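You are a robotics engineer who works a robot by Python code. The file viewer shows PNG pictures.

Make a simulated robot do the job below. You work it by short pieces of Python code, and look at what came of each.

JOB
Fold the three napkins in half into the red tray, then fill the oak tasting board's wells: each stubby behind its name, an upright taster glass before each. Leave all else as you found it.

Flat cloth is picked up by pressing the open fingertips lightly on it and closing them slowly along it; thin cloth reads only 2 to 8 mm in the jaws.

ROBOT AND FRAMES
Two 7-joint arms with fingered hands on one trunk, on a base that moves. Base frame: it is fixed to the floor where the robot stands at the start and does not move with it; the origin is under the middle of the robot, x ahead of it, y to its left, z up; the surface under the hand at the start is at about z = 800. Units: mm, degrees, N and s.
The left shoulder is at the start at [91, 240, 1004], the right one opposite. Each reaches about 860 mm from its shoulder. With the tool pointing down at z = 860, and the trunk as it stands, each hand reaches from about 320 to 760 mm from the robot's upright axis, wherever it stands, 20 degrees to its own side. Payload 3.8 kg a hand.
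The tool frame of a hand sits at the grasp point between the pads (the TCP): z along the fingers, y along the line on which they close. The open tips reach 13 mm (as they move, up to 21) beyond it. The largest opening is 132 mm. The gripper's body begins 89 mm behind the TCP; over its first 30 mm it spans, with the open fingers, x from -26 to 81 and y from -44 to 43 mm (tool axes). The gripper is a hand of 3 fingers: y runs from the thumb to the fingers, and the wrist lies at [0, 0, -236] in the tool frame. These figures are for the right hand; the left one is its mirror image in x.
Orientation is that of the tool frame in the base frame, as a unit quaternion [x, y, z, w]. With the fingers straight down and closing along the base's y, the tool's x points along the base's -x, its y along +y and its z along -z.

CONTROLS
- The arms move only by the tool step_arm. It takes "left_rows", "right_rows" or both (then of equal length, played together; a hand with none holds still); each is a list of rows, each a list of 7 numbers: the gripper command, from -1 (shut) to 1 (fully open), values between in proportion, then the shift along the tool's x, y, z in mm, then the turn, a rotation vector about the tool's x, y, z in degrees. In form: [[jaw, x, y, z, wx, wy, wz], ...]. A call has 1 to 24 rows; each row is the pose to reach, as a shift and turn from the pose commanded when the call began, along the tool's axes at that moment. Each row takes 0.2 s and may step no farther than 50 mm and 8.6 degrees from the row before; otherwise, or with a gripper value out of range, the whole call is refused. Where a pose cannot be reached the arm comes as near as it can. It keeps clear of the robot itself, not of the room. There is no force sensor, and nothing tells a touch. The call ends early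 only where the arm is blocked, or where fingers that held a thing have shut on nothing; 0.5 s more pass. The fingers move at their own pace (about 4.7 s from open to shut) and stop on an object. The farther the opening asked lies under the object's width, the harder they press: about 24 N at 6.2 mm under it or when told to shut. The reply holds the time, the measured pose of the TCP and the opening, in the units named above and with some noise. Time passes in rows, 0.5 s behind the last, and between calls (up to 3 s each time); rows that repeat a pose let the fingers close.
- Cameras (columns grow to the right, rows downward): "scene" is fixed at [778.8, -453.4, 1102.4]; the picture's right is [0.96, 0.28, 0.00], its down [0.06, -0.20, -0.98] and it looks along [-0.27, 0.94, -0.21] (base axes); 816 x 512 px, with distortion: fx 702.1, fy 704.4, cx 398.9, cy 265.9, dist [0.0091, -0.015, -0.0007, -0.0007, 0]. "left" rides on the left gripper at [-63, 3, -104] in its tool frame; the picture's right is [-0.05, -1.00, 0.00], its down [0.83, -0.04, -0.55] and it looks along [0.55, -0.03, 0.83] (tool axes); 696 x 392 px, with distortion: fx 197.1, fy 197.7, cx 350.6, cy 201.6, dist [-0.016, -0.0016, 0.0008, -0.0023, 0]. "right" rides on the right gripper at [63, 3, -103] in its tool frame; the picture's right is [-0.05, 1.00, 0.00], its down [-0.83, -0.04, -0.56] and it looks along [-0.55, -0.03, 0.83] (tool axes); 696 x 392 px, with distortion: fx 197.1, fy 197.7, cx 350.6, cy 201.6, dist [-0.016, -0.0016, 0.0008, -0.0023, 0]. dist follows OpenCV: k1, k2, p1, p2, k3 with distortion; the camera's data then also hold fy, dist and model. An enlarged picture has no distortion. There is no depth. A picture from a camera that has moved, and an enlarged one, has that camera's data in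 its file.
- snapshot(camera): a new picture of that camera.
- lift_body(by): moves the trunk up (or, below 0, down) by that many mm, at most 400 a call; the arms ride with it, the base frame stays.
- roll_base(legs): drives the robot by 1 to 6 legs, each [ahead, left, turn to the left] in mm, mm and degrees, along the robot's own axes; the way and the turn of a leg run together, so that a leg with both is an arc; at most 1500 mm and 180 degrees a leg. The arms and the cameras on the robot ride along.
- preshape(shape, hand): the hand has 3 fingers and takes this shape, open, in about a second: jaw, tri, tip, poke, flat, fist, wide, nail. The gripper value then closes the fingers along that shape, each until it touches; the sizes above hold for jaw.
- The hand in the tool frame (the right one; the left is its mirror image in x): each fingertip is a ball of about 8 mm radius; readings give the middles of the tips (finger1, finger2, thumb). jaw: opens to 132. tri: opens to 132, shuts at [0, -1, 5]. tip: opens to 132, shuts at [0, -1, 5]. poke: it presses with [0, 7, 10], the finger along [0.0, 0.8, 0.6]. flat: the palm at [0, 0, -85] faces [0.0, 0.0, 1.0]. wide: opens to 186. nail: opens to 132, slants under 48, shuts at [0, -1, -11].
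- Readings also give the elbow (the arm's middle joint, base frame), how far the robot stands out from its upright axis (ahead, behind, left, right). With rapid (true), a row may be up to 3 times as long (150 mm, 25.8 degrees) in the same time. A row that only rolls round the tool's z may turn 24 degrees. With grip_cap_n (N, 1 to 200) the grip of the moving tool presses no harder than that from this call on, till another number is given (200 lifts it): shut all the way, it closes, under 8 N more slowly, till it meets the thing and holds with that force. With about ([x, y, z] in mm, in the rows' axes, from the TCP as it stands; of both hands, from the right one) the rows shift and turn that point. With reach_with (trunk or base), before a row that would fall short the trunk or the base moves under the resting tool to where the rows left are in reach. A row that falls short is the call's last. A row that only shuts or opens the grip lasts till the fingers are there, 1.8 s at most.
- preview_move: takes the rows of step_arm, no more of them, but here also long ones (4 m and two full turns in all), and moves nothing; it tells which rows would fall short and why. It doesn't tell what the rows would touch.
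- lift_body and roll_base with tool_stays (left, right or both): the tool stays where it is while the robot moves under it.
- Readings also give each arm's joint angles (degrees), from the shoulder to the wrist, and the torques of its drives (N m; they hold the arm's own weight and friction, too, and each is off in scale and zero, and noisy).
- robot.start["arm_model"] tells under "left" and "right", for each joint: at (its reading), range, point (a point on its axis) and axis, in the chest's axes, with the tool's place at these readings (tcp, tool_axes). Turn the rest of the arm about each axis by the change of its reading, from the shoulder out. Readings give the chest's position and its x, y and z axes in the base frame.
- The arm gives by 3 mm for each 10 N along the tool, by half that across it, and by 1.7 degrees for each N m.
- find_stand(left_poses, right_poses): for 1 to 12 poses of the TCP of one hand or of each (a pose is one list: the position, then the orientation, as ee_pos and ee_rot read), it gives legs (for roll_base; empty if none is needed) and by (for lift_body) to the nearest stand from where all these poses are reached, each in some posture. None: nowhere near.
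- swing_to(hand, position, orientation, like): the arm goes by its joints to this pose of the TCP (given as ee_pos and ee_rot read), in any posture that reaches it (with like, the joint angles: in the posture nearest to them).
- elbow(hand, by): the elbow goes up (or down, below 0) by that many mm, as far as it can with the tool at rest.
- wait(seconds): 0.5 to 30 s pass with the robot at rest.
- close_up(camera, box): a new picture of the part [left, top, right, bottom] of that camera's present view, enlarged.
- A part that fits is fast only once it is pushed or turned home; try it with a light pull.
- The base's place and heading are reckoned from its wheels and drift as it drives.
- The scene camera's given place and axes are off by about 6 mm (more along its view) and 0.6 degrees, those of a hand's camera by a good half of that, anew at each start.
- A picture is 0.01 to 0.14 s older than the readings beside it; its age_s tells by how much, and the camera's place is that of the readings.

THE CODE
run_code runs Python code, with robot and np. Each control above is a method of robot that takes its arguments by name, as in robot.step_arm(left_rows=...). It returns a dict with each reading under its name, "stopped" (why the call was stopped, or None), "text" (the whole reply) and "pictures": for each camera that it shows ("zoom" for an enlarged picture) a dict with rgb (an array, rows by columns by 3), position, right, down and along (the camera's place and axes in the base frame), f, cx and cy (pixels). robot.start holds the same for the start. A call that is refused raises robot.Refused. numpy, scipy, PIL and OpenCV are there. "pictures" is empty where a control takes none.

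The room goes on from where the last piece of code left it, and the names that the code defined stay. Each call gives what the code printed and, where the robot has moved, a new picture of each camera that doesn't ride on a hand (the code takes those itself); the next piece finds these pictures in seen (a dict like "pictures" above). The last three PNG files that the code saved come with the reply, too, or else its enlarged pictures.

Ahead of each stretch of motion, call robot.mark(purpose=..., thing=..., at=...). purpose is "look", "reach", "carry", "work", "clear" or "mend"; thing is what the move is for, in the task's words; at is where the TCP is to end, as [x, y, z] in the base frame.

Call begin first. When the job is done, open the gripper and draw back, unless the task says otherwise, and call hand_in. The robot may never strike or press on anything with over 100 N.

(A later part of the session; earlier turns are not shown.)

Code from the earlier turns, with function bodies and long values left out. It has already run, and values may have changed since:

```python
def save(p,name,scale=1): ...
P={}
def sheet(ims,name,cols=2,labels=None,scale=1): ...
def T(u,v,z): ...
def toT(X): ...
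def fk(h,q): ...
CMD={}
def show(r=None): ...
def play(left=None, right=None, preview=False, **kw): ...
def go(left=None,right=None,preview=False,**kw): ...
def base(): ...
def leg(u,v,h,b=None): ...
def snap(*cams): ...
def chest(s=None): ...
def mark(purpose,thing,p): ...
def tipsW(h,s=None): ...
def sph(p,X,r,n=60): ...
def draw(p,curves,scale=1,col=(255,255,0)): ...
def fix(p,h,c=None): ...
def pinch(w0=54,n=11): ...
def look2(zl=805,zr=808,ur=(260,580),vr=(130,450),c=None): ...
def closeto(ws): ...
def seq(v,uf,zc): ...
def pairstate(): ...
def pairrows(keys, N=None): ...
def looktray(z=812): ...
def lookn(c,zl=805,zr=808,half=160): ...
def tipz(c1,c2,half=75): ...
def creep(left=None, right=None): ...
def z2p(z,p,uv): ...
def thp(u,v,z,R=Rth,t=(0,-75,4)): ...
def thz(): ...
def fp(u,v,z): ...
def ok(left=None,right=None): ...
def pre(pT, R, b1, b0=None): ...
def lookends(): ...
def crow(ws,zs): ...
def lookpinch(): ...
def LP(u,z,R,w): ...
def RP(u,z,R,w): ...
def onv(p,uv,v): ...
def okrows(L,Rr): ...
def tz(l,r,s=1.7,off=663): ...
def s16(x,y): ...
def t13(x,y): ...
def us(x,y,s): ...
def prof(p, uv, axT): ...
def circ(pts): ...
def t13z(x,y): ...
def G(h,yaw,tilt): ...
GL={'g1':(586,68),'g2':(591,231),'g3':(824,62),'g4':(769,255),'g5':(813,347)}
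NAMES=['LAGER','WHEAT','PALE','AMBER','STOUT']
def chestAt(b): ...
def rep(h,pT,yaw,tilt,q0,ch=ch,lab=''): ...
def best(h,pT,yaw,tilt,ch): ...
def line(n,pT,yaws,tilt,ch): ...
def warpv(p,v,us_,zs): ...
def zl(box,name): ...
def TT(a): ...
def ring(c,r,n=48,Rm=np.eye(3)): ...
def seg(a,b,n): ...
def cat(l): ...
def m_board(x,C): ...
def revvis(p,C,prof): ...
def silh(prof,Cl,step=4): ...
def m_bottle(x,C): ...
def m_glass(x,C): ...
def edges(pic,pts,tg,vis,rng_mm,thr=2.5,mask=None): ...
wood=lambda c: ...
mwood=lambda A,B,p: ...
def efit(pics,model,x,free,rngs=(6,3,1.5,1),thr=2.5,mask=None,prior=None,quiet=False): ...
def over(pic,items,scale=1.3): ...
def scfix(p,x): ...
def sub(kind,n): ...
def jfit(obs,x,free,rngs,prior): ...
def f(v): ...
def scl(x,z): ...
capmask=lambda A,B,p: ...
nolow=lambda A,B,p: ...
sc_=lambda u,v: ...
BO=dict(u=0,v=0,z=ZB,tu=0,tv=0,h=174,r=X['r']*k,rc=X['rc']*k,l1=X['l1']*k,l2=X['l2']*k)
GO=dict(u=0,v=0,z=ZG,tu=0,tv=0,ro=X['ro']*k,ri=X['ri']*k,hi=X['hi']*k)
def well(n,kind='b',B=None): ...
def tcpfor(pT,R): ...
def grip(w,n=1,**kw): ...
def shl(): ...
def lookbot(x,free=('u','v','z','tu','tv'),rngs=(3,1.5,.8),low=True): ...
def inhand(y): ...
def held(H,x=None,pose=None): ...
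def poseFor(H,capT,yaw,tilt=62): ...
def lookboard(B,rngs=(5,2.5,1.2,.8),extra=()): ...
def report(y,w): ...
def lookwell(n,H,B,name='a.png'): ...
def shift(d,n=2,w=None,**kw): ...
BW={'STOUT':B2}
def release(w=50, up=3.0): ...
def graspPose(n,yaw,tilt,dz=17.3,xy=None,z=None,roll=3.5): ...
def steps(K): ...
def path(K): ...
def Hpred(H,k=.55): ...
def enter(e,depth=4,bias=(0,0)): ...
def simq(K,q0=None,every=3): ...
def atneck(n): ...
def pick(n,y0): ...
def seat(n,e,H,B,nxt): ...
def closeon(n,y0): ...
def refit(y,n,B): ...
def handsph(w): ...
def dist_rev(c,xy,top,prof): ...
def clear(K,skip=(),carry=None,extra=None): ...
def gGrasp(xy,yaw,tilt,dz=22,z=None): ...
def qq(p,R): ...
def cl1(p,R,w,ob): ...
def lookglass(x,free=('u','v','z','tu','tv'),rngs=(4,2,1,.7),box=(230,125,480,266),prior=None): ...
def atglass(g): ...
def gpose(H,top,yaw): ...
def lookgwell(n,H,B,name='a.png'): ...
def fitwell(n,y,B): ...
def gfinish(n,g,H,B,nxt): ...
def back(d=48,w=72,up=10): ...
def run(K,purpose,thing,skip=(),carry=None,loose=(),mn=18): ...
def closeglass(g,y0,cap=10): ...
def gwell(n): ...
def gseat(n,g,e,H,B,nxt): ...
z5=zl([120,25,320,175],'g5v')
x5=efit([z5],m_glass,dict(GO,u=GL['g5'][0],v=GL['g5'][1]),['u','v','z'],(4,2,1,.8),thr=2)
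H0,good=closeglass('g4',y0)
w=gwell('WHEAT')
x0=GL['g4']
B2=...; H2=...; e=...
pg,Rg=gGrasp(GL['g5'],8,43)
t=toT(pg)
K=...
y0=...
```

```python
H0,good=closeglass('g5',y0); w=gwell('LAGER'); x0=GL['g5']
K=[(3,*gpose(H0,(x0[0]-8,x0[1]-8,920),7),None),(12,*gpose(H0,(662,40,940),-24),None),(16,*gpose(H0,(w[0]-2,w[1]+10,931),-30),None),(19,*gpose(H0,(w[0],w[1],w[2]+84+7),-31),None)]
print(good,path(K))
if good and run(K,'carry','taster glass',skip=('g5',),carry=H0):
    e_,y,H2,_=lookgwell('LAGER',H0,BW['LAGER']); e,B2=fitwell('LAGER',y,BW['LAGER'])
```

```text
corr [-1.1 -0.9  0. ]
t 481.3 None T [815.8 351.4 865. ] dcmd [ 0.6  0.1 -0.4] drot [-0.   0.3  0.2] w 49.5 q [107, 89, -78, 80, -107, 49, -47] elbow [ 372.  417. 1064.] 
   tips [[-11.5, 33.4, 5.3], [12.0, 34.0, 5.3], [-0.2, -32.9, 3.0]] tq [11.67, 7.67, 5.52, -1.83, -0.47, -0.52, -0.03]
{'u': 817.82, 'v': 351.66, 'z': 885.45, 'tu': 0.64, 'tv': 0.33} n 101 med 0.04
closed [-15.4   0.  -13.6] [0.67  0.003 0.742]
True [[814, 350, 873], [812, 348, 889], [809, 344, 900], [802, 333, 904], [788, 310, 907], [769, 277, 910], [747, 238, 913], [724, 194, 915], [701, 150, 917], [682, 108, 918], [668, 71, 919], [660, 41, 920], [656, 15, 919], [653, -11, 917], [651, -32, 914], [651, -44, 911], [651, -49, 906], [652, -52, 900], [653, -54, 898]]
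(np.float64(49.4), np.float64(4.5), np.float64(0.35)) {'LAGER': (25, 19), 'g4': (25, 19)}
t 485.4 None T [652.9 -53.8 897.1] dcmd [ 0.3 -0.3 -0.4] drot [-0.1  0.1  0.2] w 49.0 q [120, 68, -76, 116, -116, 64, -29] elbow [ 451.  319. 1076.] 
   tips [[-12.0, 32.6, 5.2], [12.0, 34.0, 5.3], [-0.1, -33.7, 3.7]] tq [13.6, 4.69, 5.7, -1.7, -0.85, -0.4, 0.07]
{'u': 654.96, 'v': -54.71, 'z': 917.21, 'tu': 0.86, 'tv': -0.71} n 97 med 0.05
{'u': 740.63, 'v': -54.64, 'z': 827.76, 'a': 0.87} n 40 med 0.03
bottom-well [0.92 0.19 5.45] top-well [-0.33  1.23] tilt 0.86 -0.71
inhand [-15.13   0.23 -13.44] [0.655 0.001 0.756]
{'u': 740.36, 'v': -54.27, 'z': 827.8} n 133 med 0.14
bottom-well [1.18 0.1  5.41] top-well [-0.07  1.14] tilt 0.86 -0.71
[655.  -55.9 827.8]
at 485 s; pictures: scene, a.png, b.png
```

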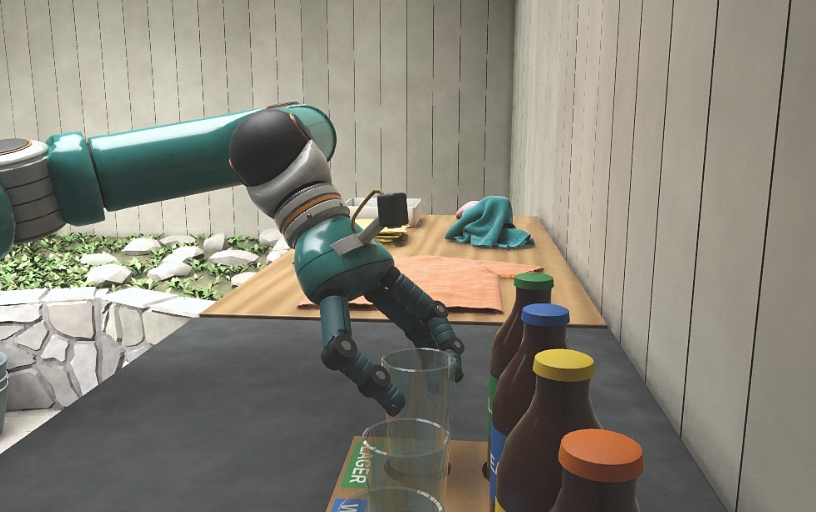

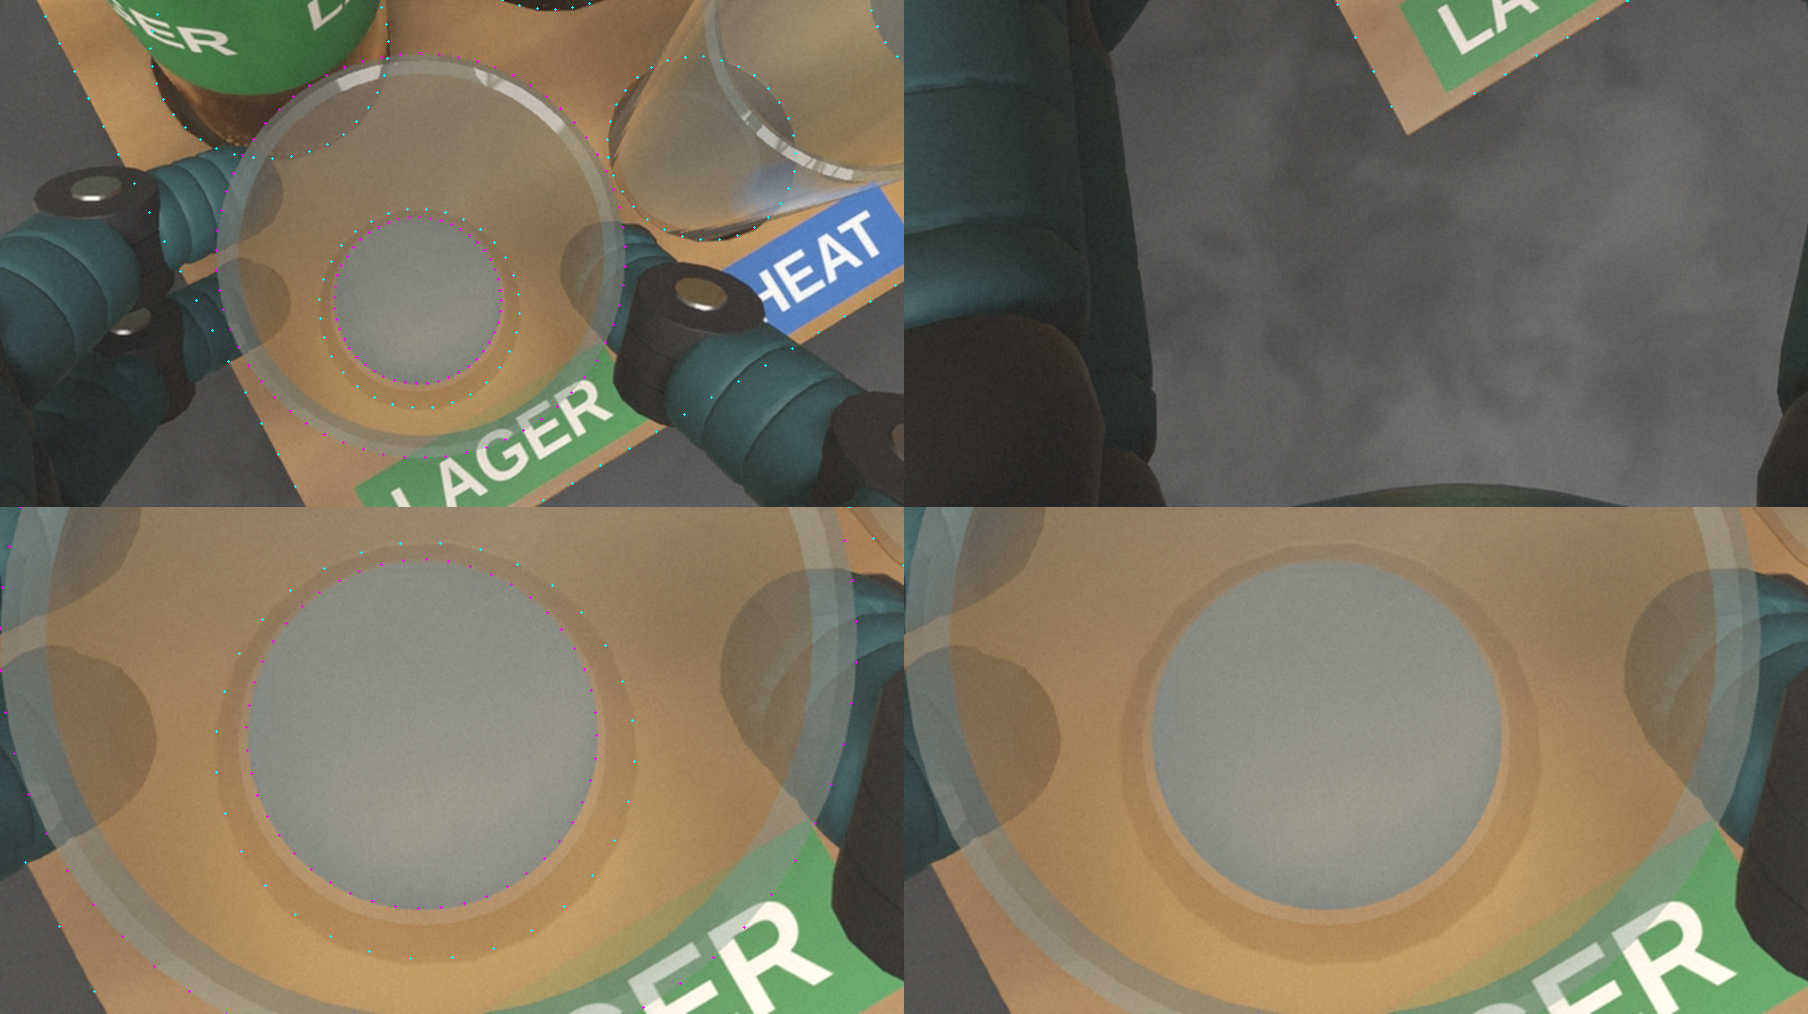

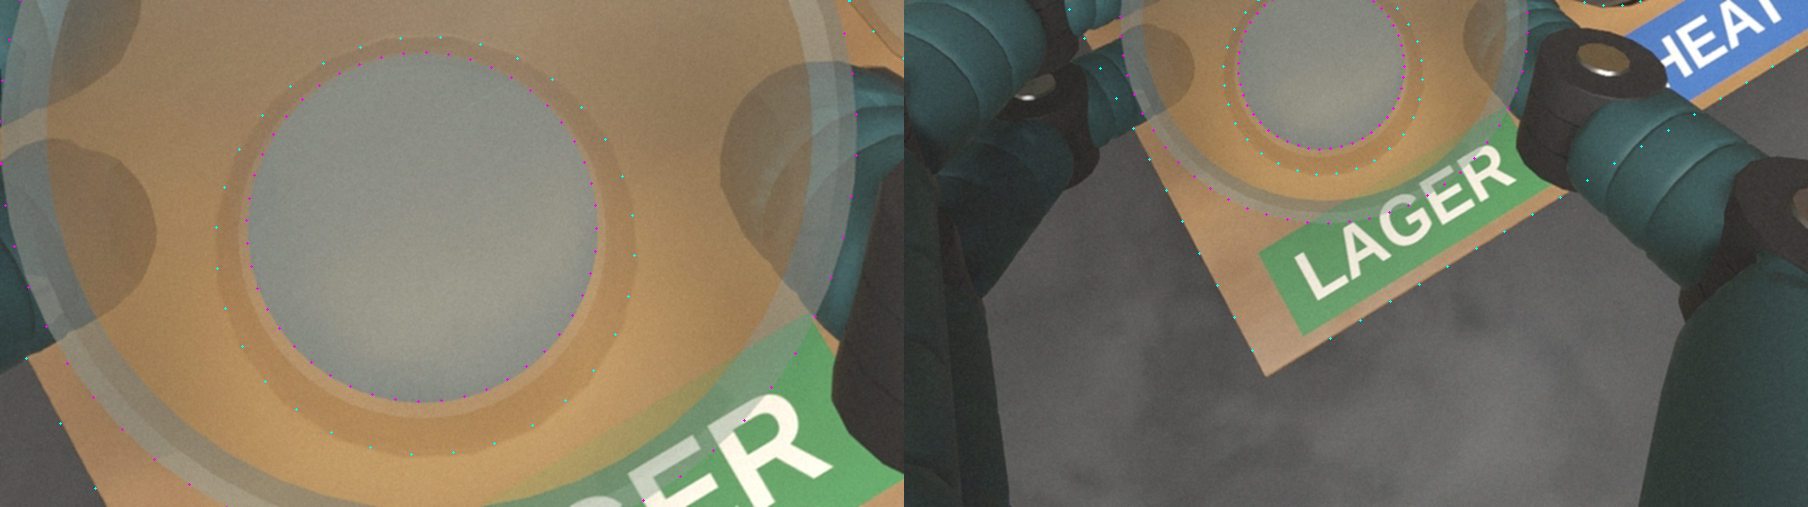

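```python
gseat('LAGER','g5',e+[0,0,.3],H2,B2,T(570,-10,1020))
```

```text
t 486.9 None T [651.7 -54.  876.7] dcmd [ 0.3 -0.3  0.7] drot [-0.1 -0.   0.2] w 49.0 q [118, 67, -76, 117, -119, 63, -27] elbow [ 453.  320. 1065.] 
   tips [[-12.0, 32.6, 5.2], [12.0, 34.0, 5.3], [-0.1, -33.7, 3.7]] tq [12.91, 4.18, 4.94, -1.06, -0.63, -0.19, 0.04]
{'u': 653.91, 'v': -55.17, 'z': 896.78, 'tu': 0.72, 'tv': -0.58} n 96 med 0.05
rim over board 69.0
t 488.0 None T [651.3 -53.9 876.5] dcmd [-0.1 -0.1  0.5] drot [-0.1 -0.   0.2] w 69.5 q [118, 67, -76, 117, -119, 63, -27] elbow [ 453.  320. 1065.] 
   tips [[-12.0, 43.1, 5.1], [11.9, 43.5, 5.2], [0.5, -44.1, 4.1]] tq [13.11, 5.1, 4.9, -1.47, -0.65, -0.29, -0.02]
{'u': 653.77, 'v': -55.9, 'z': 896.4, 'tu': 0.2, 'tv': 0.38} n 104 med 0.04
bottom-well [ -0.97   0.51 -15.4 ] top-well [-1.26 -0.05] tilt 0.2 0.38
at 488 s; pictures: scene, a.png
```

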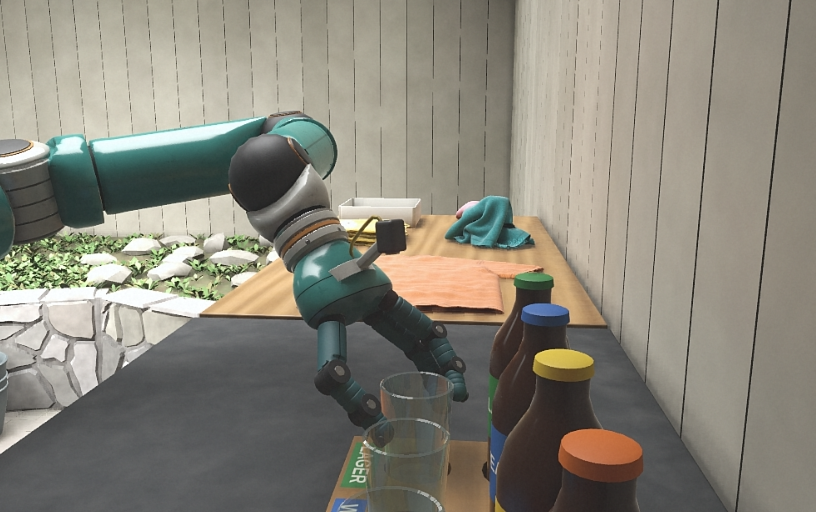

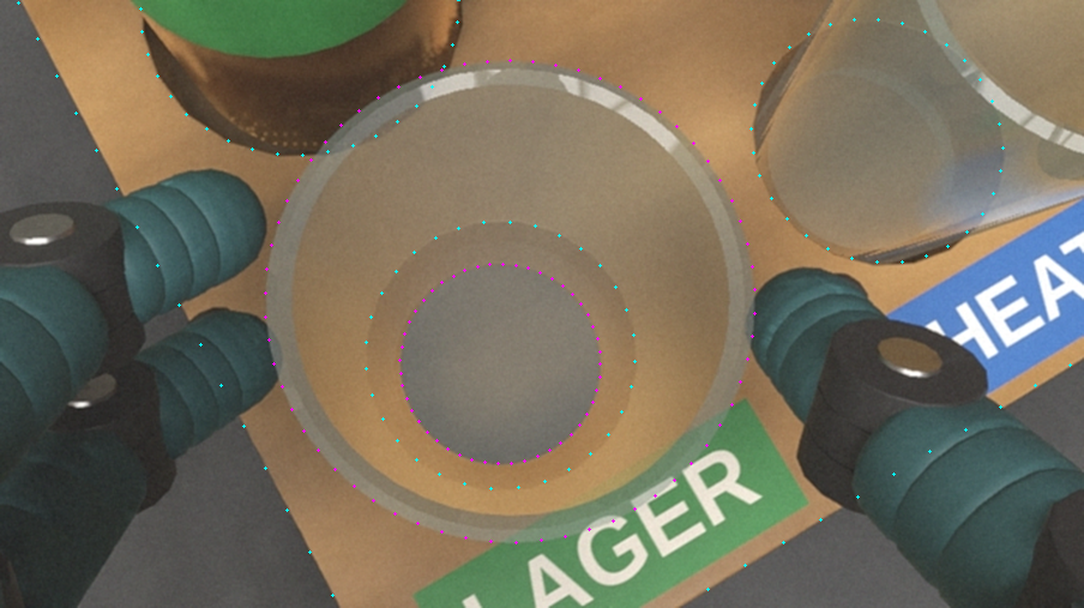

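```python
K=[(3,back(),None,72),(11,T(562,-5,1030),G('left',-40,48),132)]
KR=[(11,CMD['right'][0]+T(10,0,75),None,132)]
c=clear(K); print(steps(K),c); simq(K,every=11)
if all(v[0]>=(3 if n=='g5' else 18) for n,v in c.items()) and ok(left=K,right=KR):
    mark('clear','oak tasting board',K[-1][1]); go(left=K,right=KR,grip_cap_n=200); show()
snap('left','right','scene')
zf=zl([240,40,560,220],'fin1'); 
sheet([over(P['left'],[],2),over(P['right'],[],2)],'a.png',1); save(zf,'b.png',2)
```

```text
(np.float64(23.0), np.float64(2.0), np.float64(0.31)) {'LAGER': (27, 1), 'g4': (23, 1), 'g5': (5, 1)}
11 [562, -5, 1030] [130, 87, -63, 131, -94, 65, -40] e 0.0 elbow [374, 396, 1126]
t 490.7 stopped None base [46.5, -43.4, 2.5] chest [102.3, -42.4, 1016.2]
  left T [ 562.2   -5.5 1030.4] dcmd [ 0.2 -0.5  0.4] drot [-0.3 -0.  -0.1] w 130.0 q [130, 88, -65, 131, -94, 64, -40]
     tips [[-12.5, 73.0, 5.2], [11.6, 74.4, 4.8], [0.7, -74.6, 4.2]] tq [8.89, 1.68, 4.11, -4.58, -0.69, -0.38, 0.01]
  right T [ 325.8 -538.6 1012.7] dcmd [-0.2  0.1  0.7] drot [0.  0.  0.2] w 131.5 q [133, 121, -69, 113, 116, -116, -73]
     tips [[11.8, 73.9, 5.2], [-12.3, 75.6, 5.1], [-0.4, -75.2, 4.5]] tq [4.01, -1.65, 4.84, -1.3, 0.1, -0.11, 0.08]
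at 491 s; pictures: scene, a.png, b.png
```

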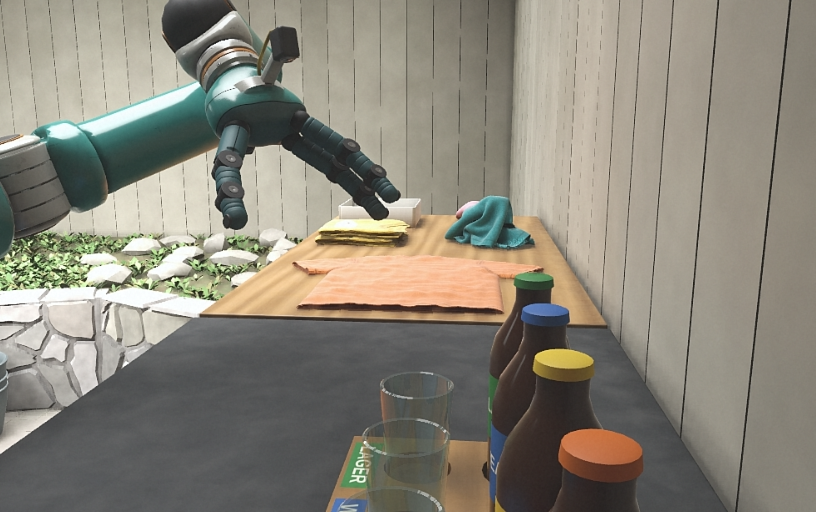

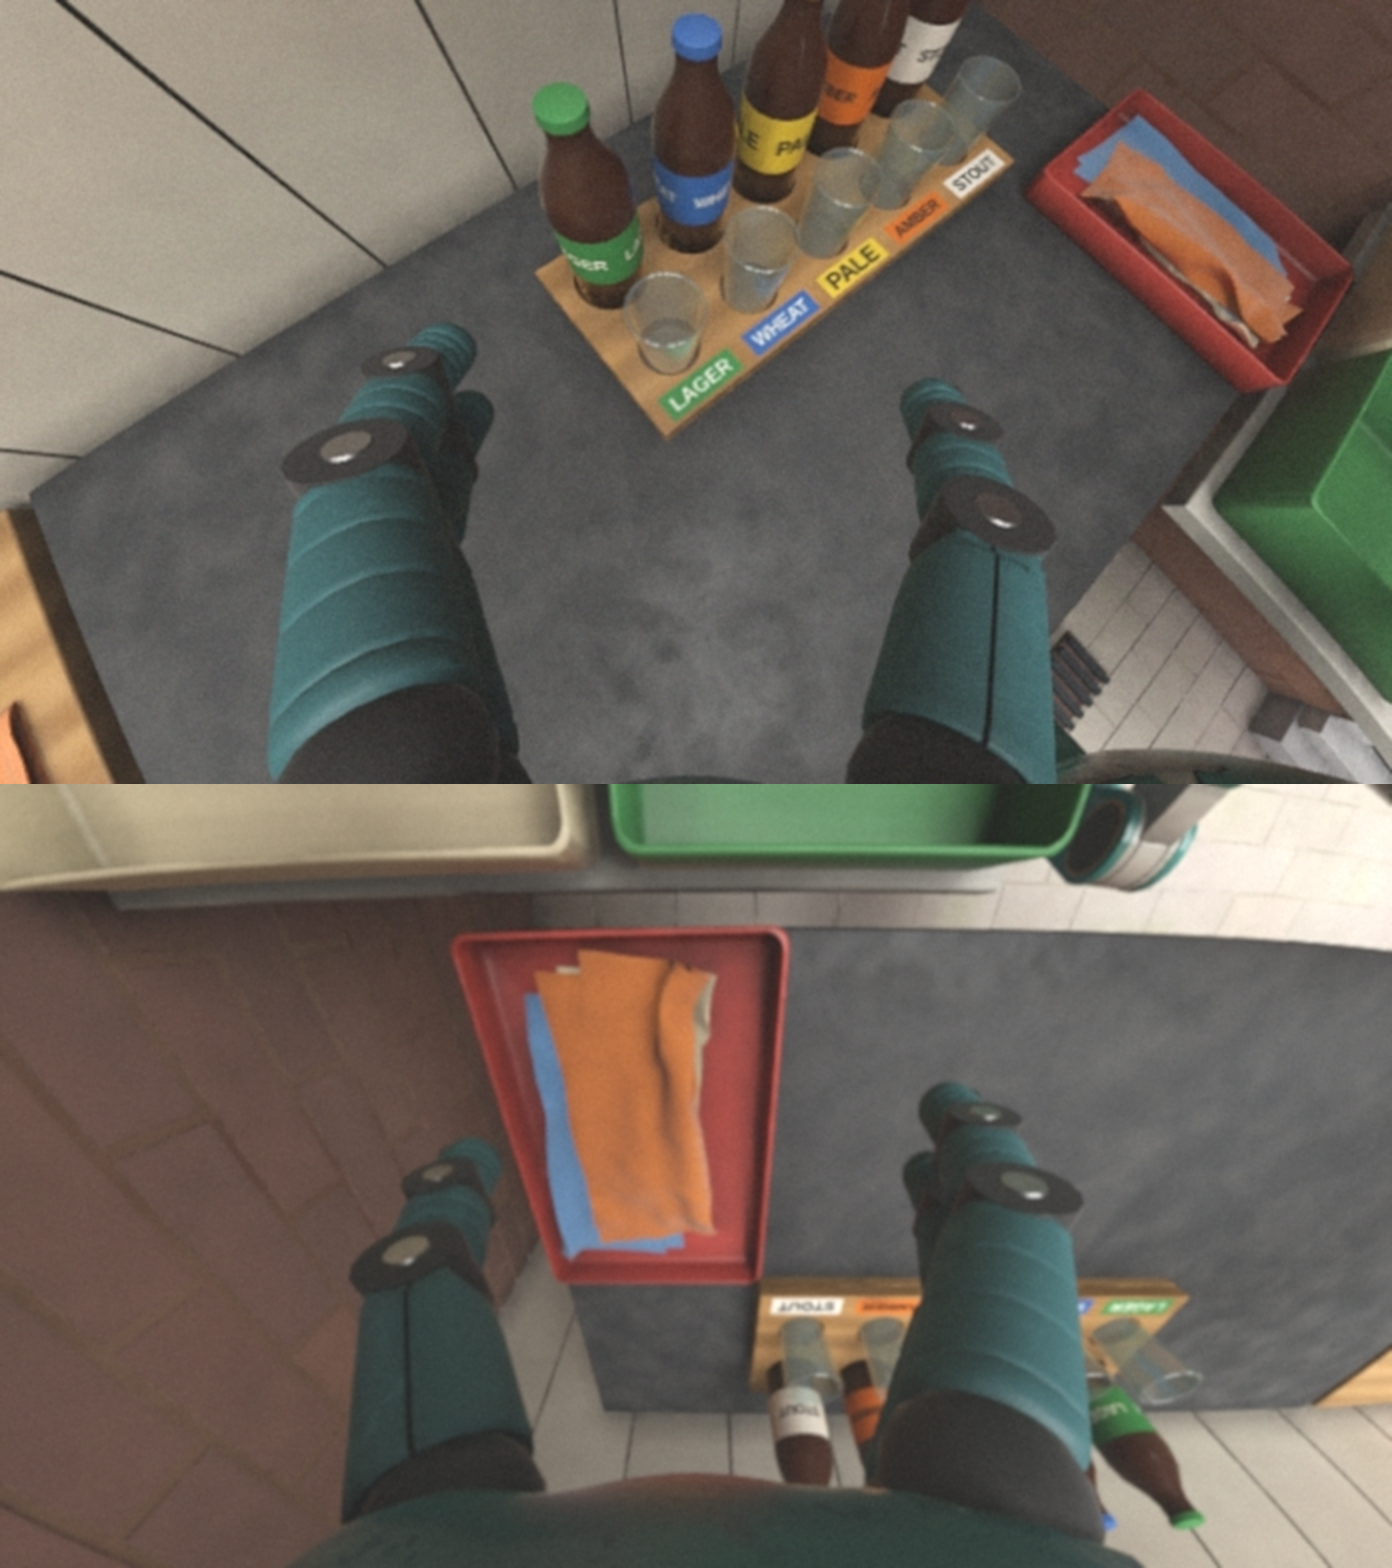

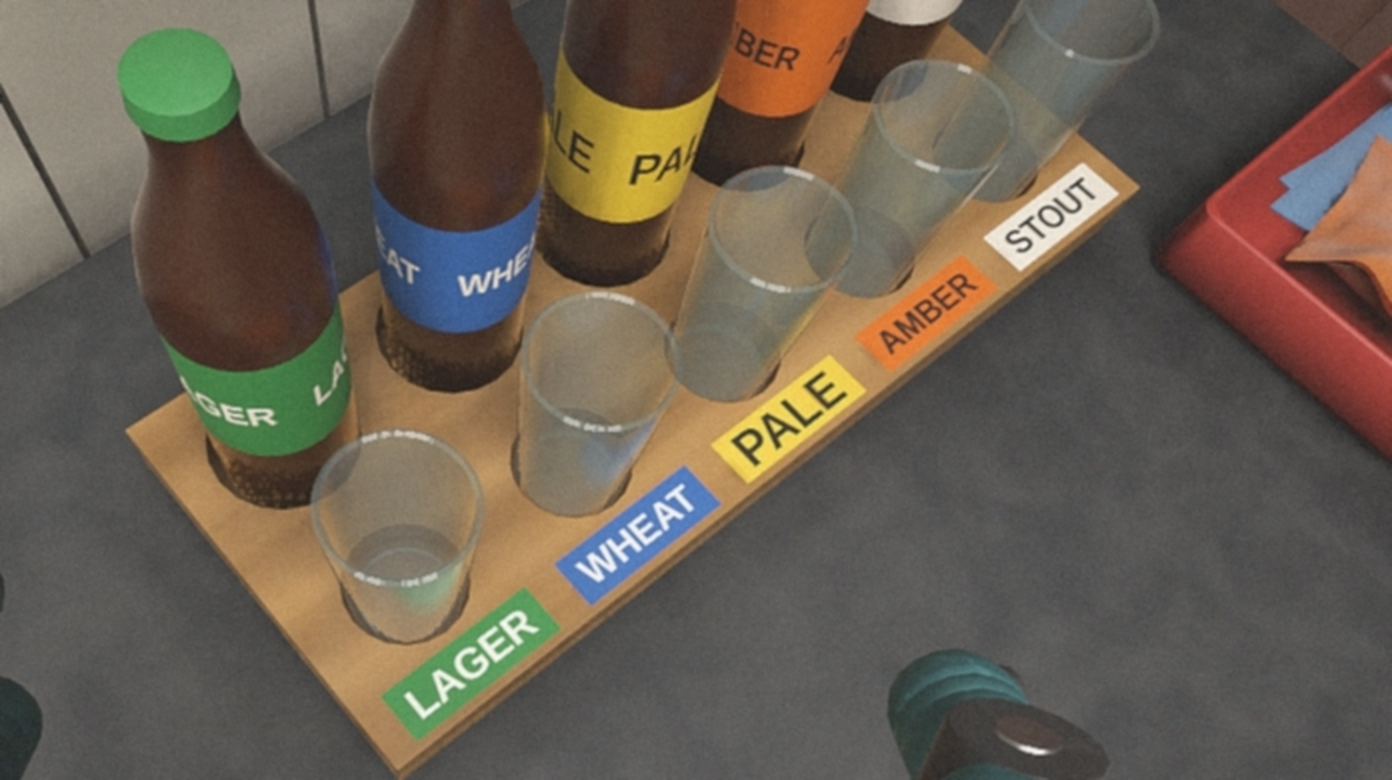

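```python
zf2=zl([370,0,550,130],'fin2'); it=[]
for n in NAMES:
    w=well(n,'g',BW[n]); x=dict(GO,u=w[0],v=w[1],z=w[2]+68.6)
    y=efit([zf,zf2],m_glass,x,['u','v','z'],(2.5,1.5,1),thr=2,mask=lambda A,B,p:p[:,2]>860,quiet=True); print(n,np.round([y[k]-x[k] for k in'uvz'],1))
    wb=well(n,'b',BW[n]); it+=[(m_glass,x),(m_bottle,dict(BO,u=wb[0]+1.5,v=wb[1]-3,z=wb[2]+157.3))]
zt=robot.close_up(camera='right',box=[170,55,480,265])['pictures']['zoom']; zt2=zl([480,30,696,210],'fin3')
sheet([over(zf,it),over(zf2,it),over(zt,[]),over(zt2,[])],'a.png',2)
```

```text
LAGER [-0.  -1.1 -2. ]
WHEAT [ 0.3 -2.5 -2.6]
PALE [ 0.4 -3.3 -1.8]
AMBER [-0.4 -2.  -2.3]
STOUT [ 0.1 -3.7 -3.1]
at 491 s; pictures: a.png
```

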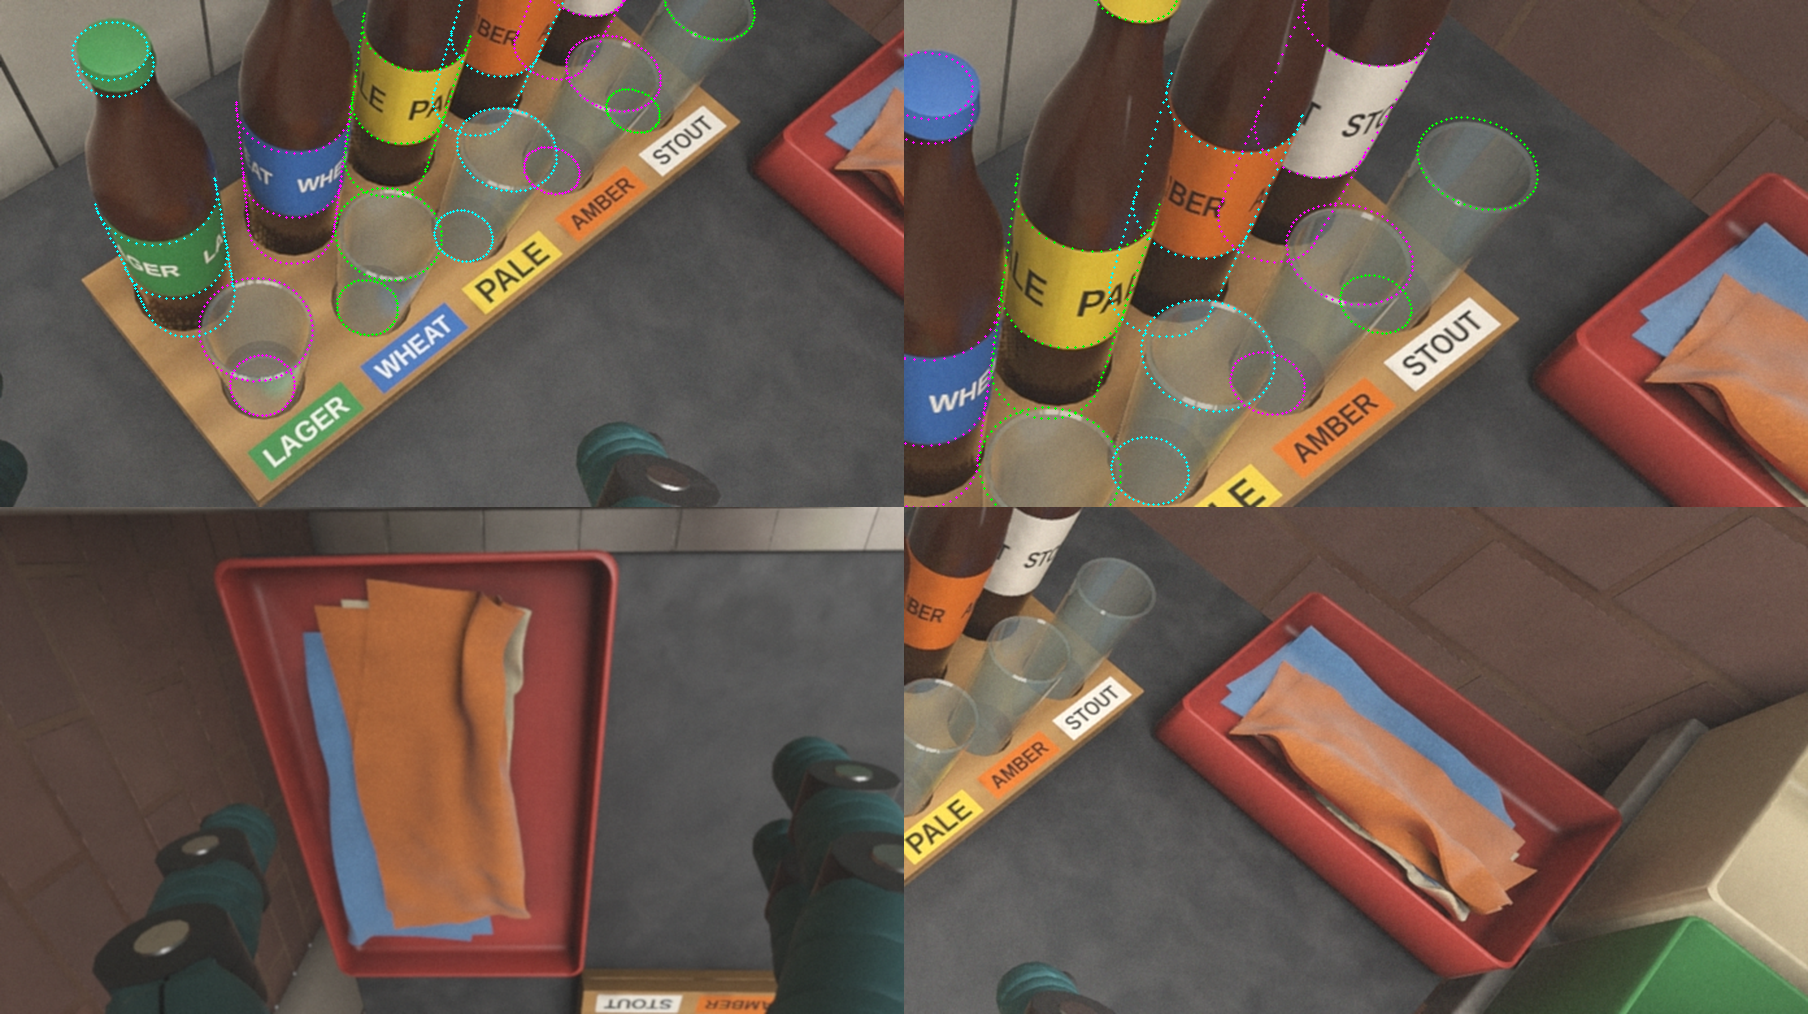

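Request:
hand_in()

```text
Handed in.
```

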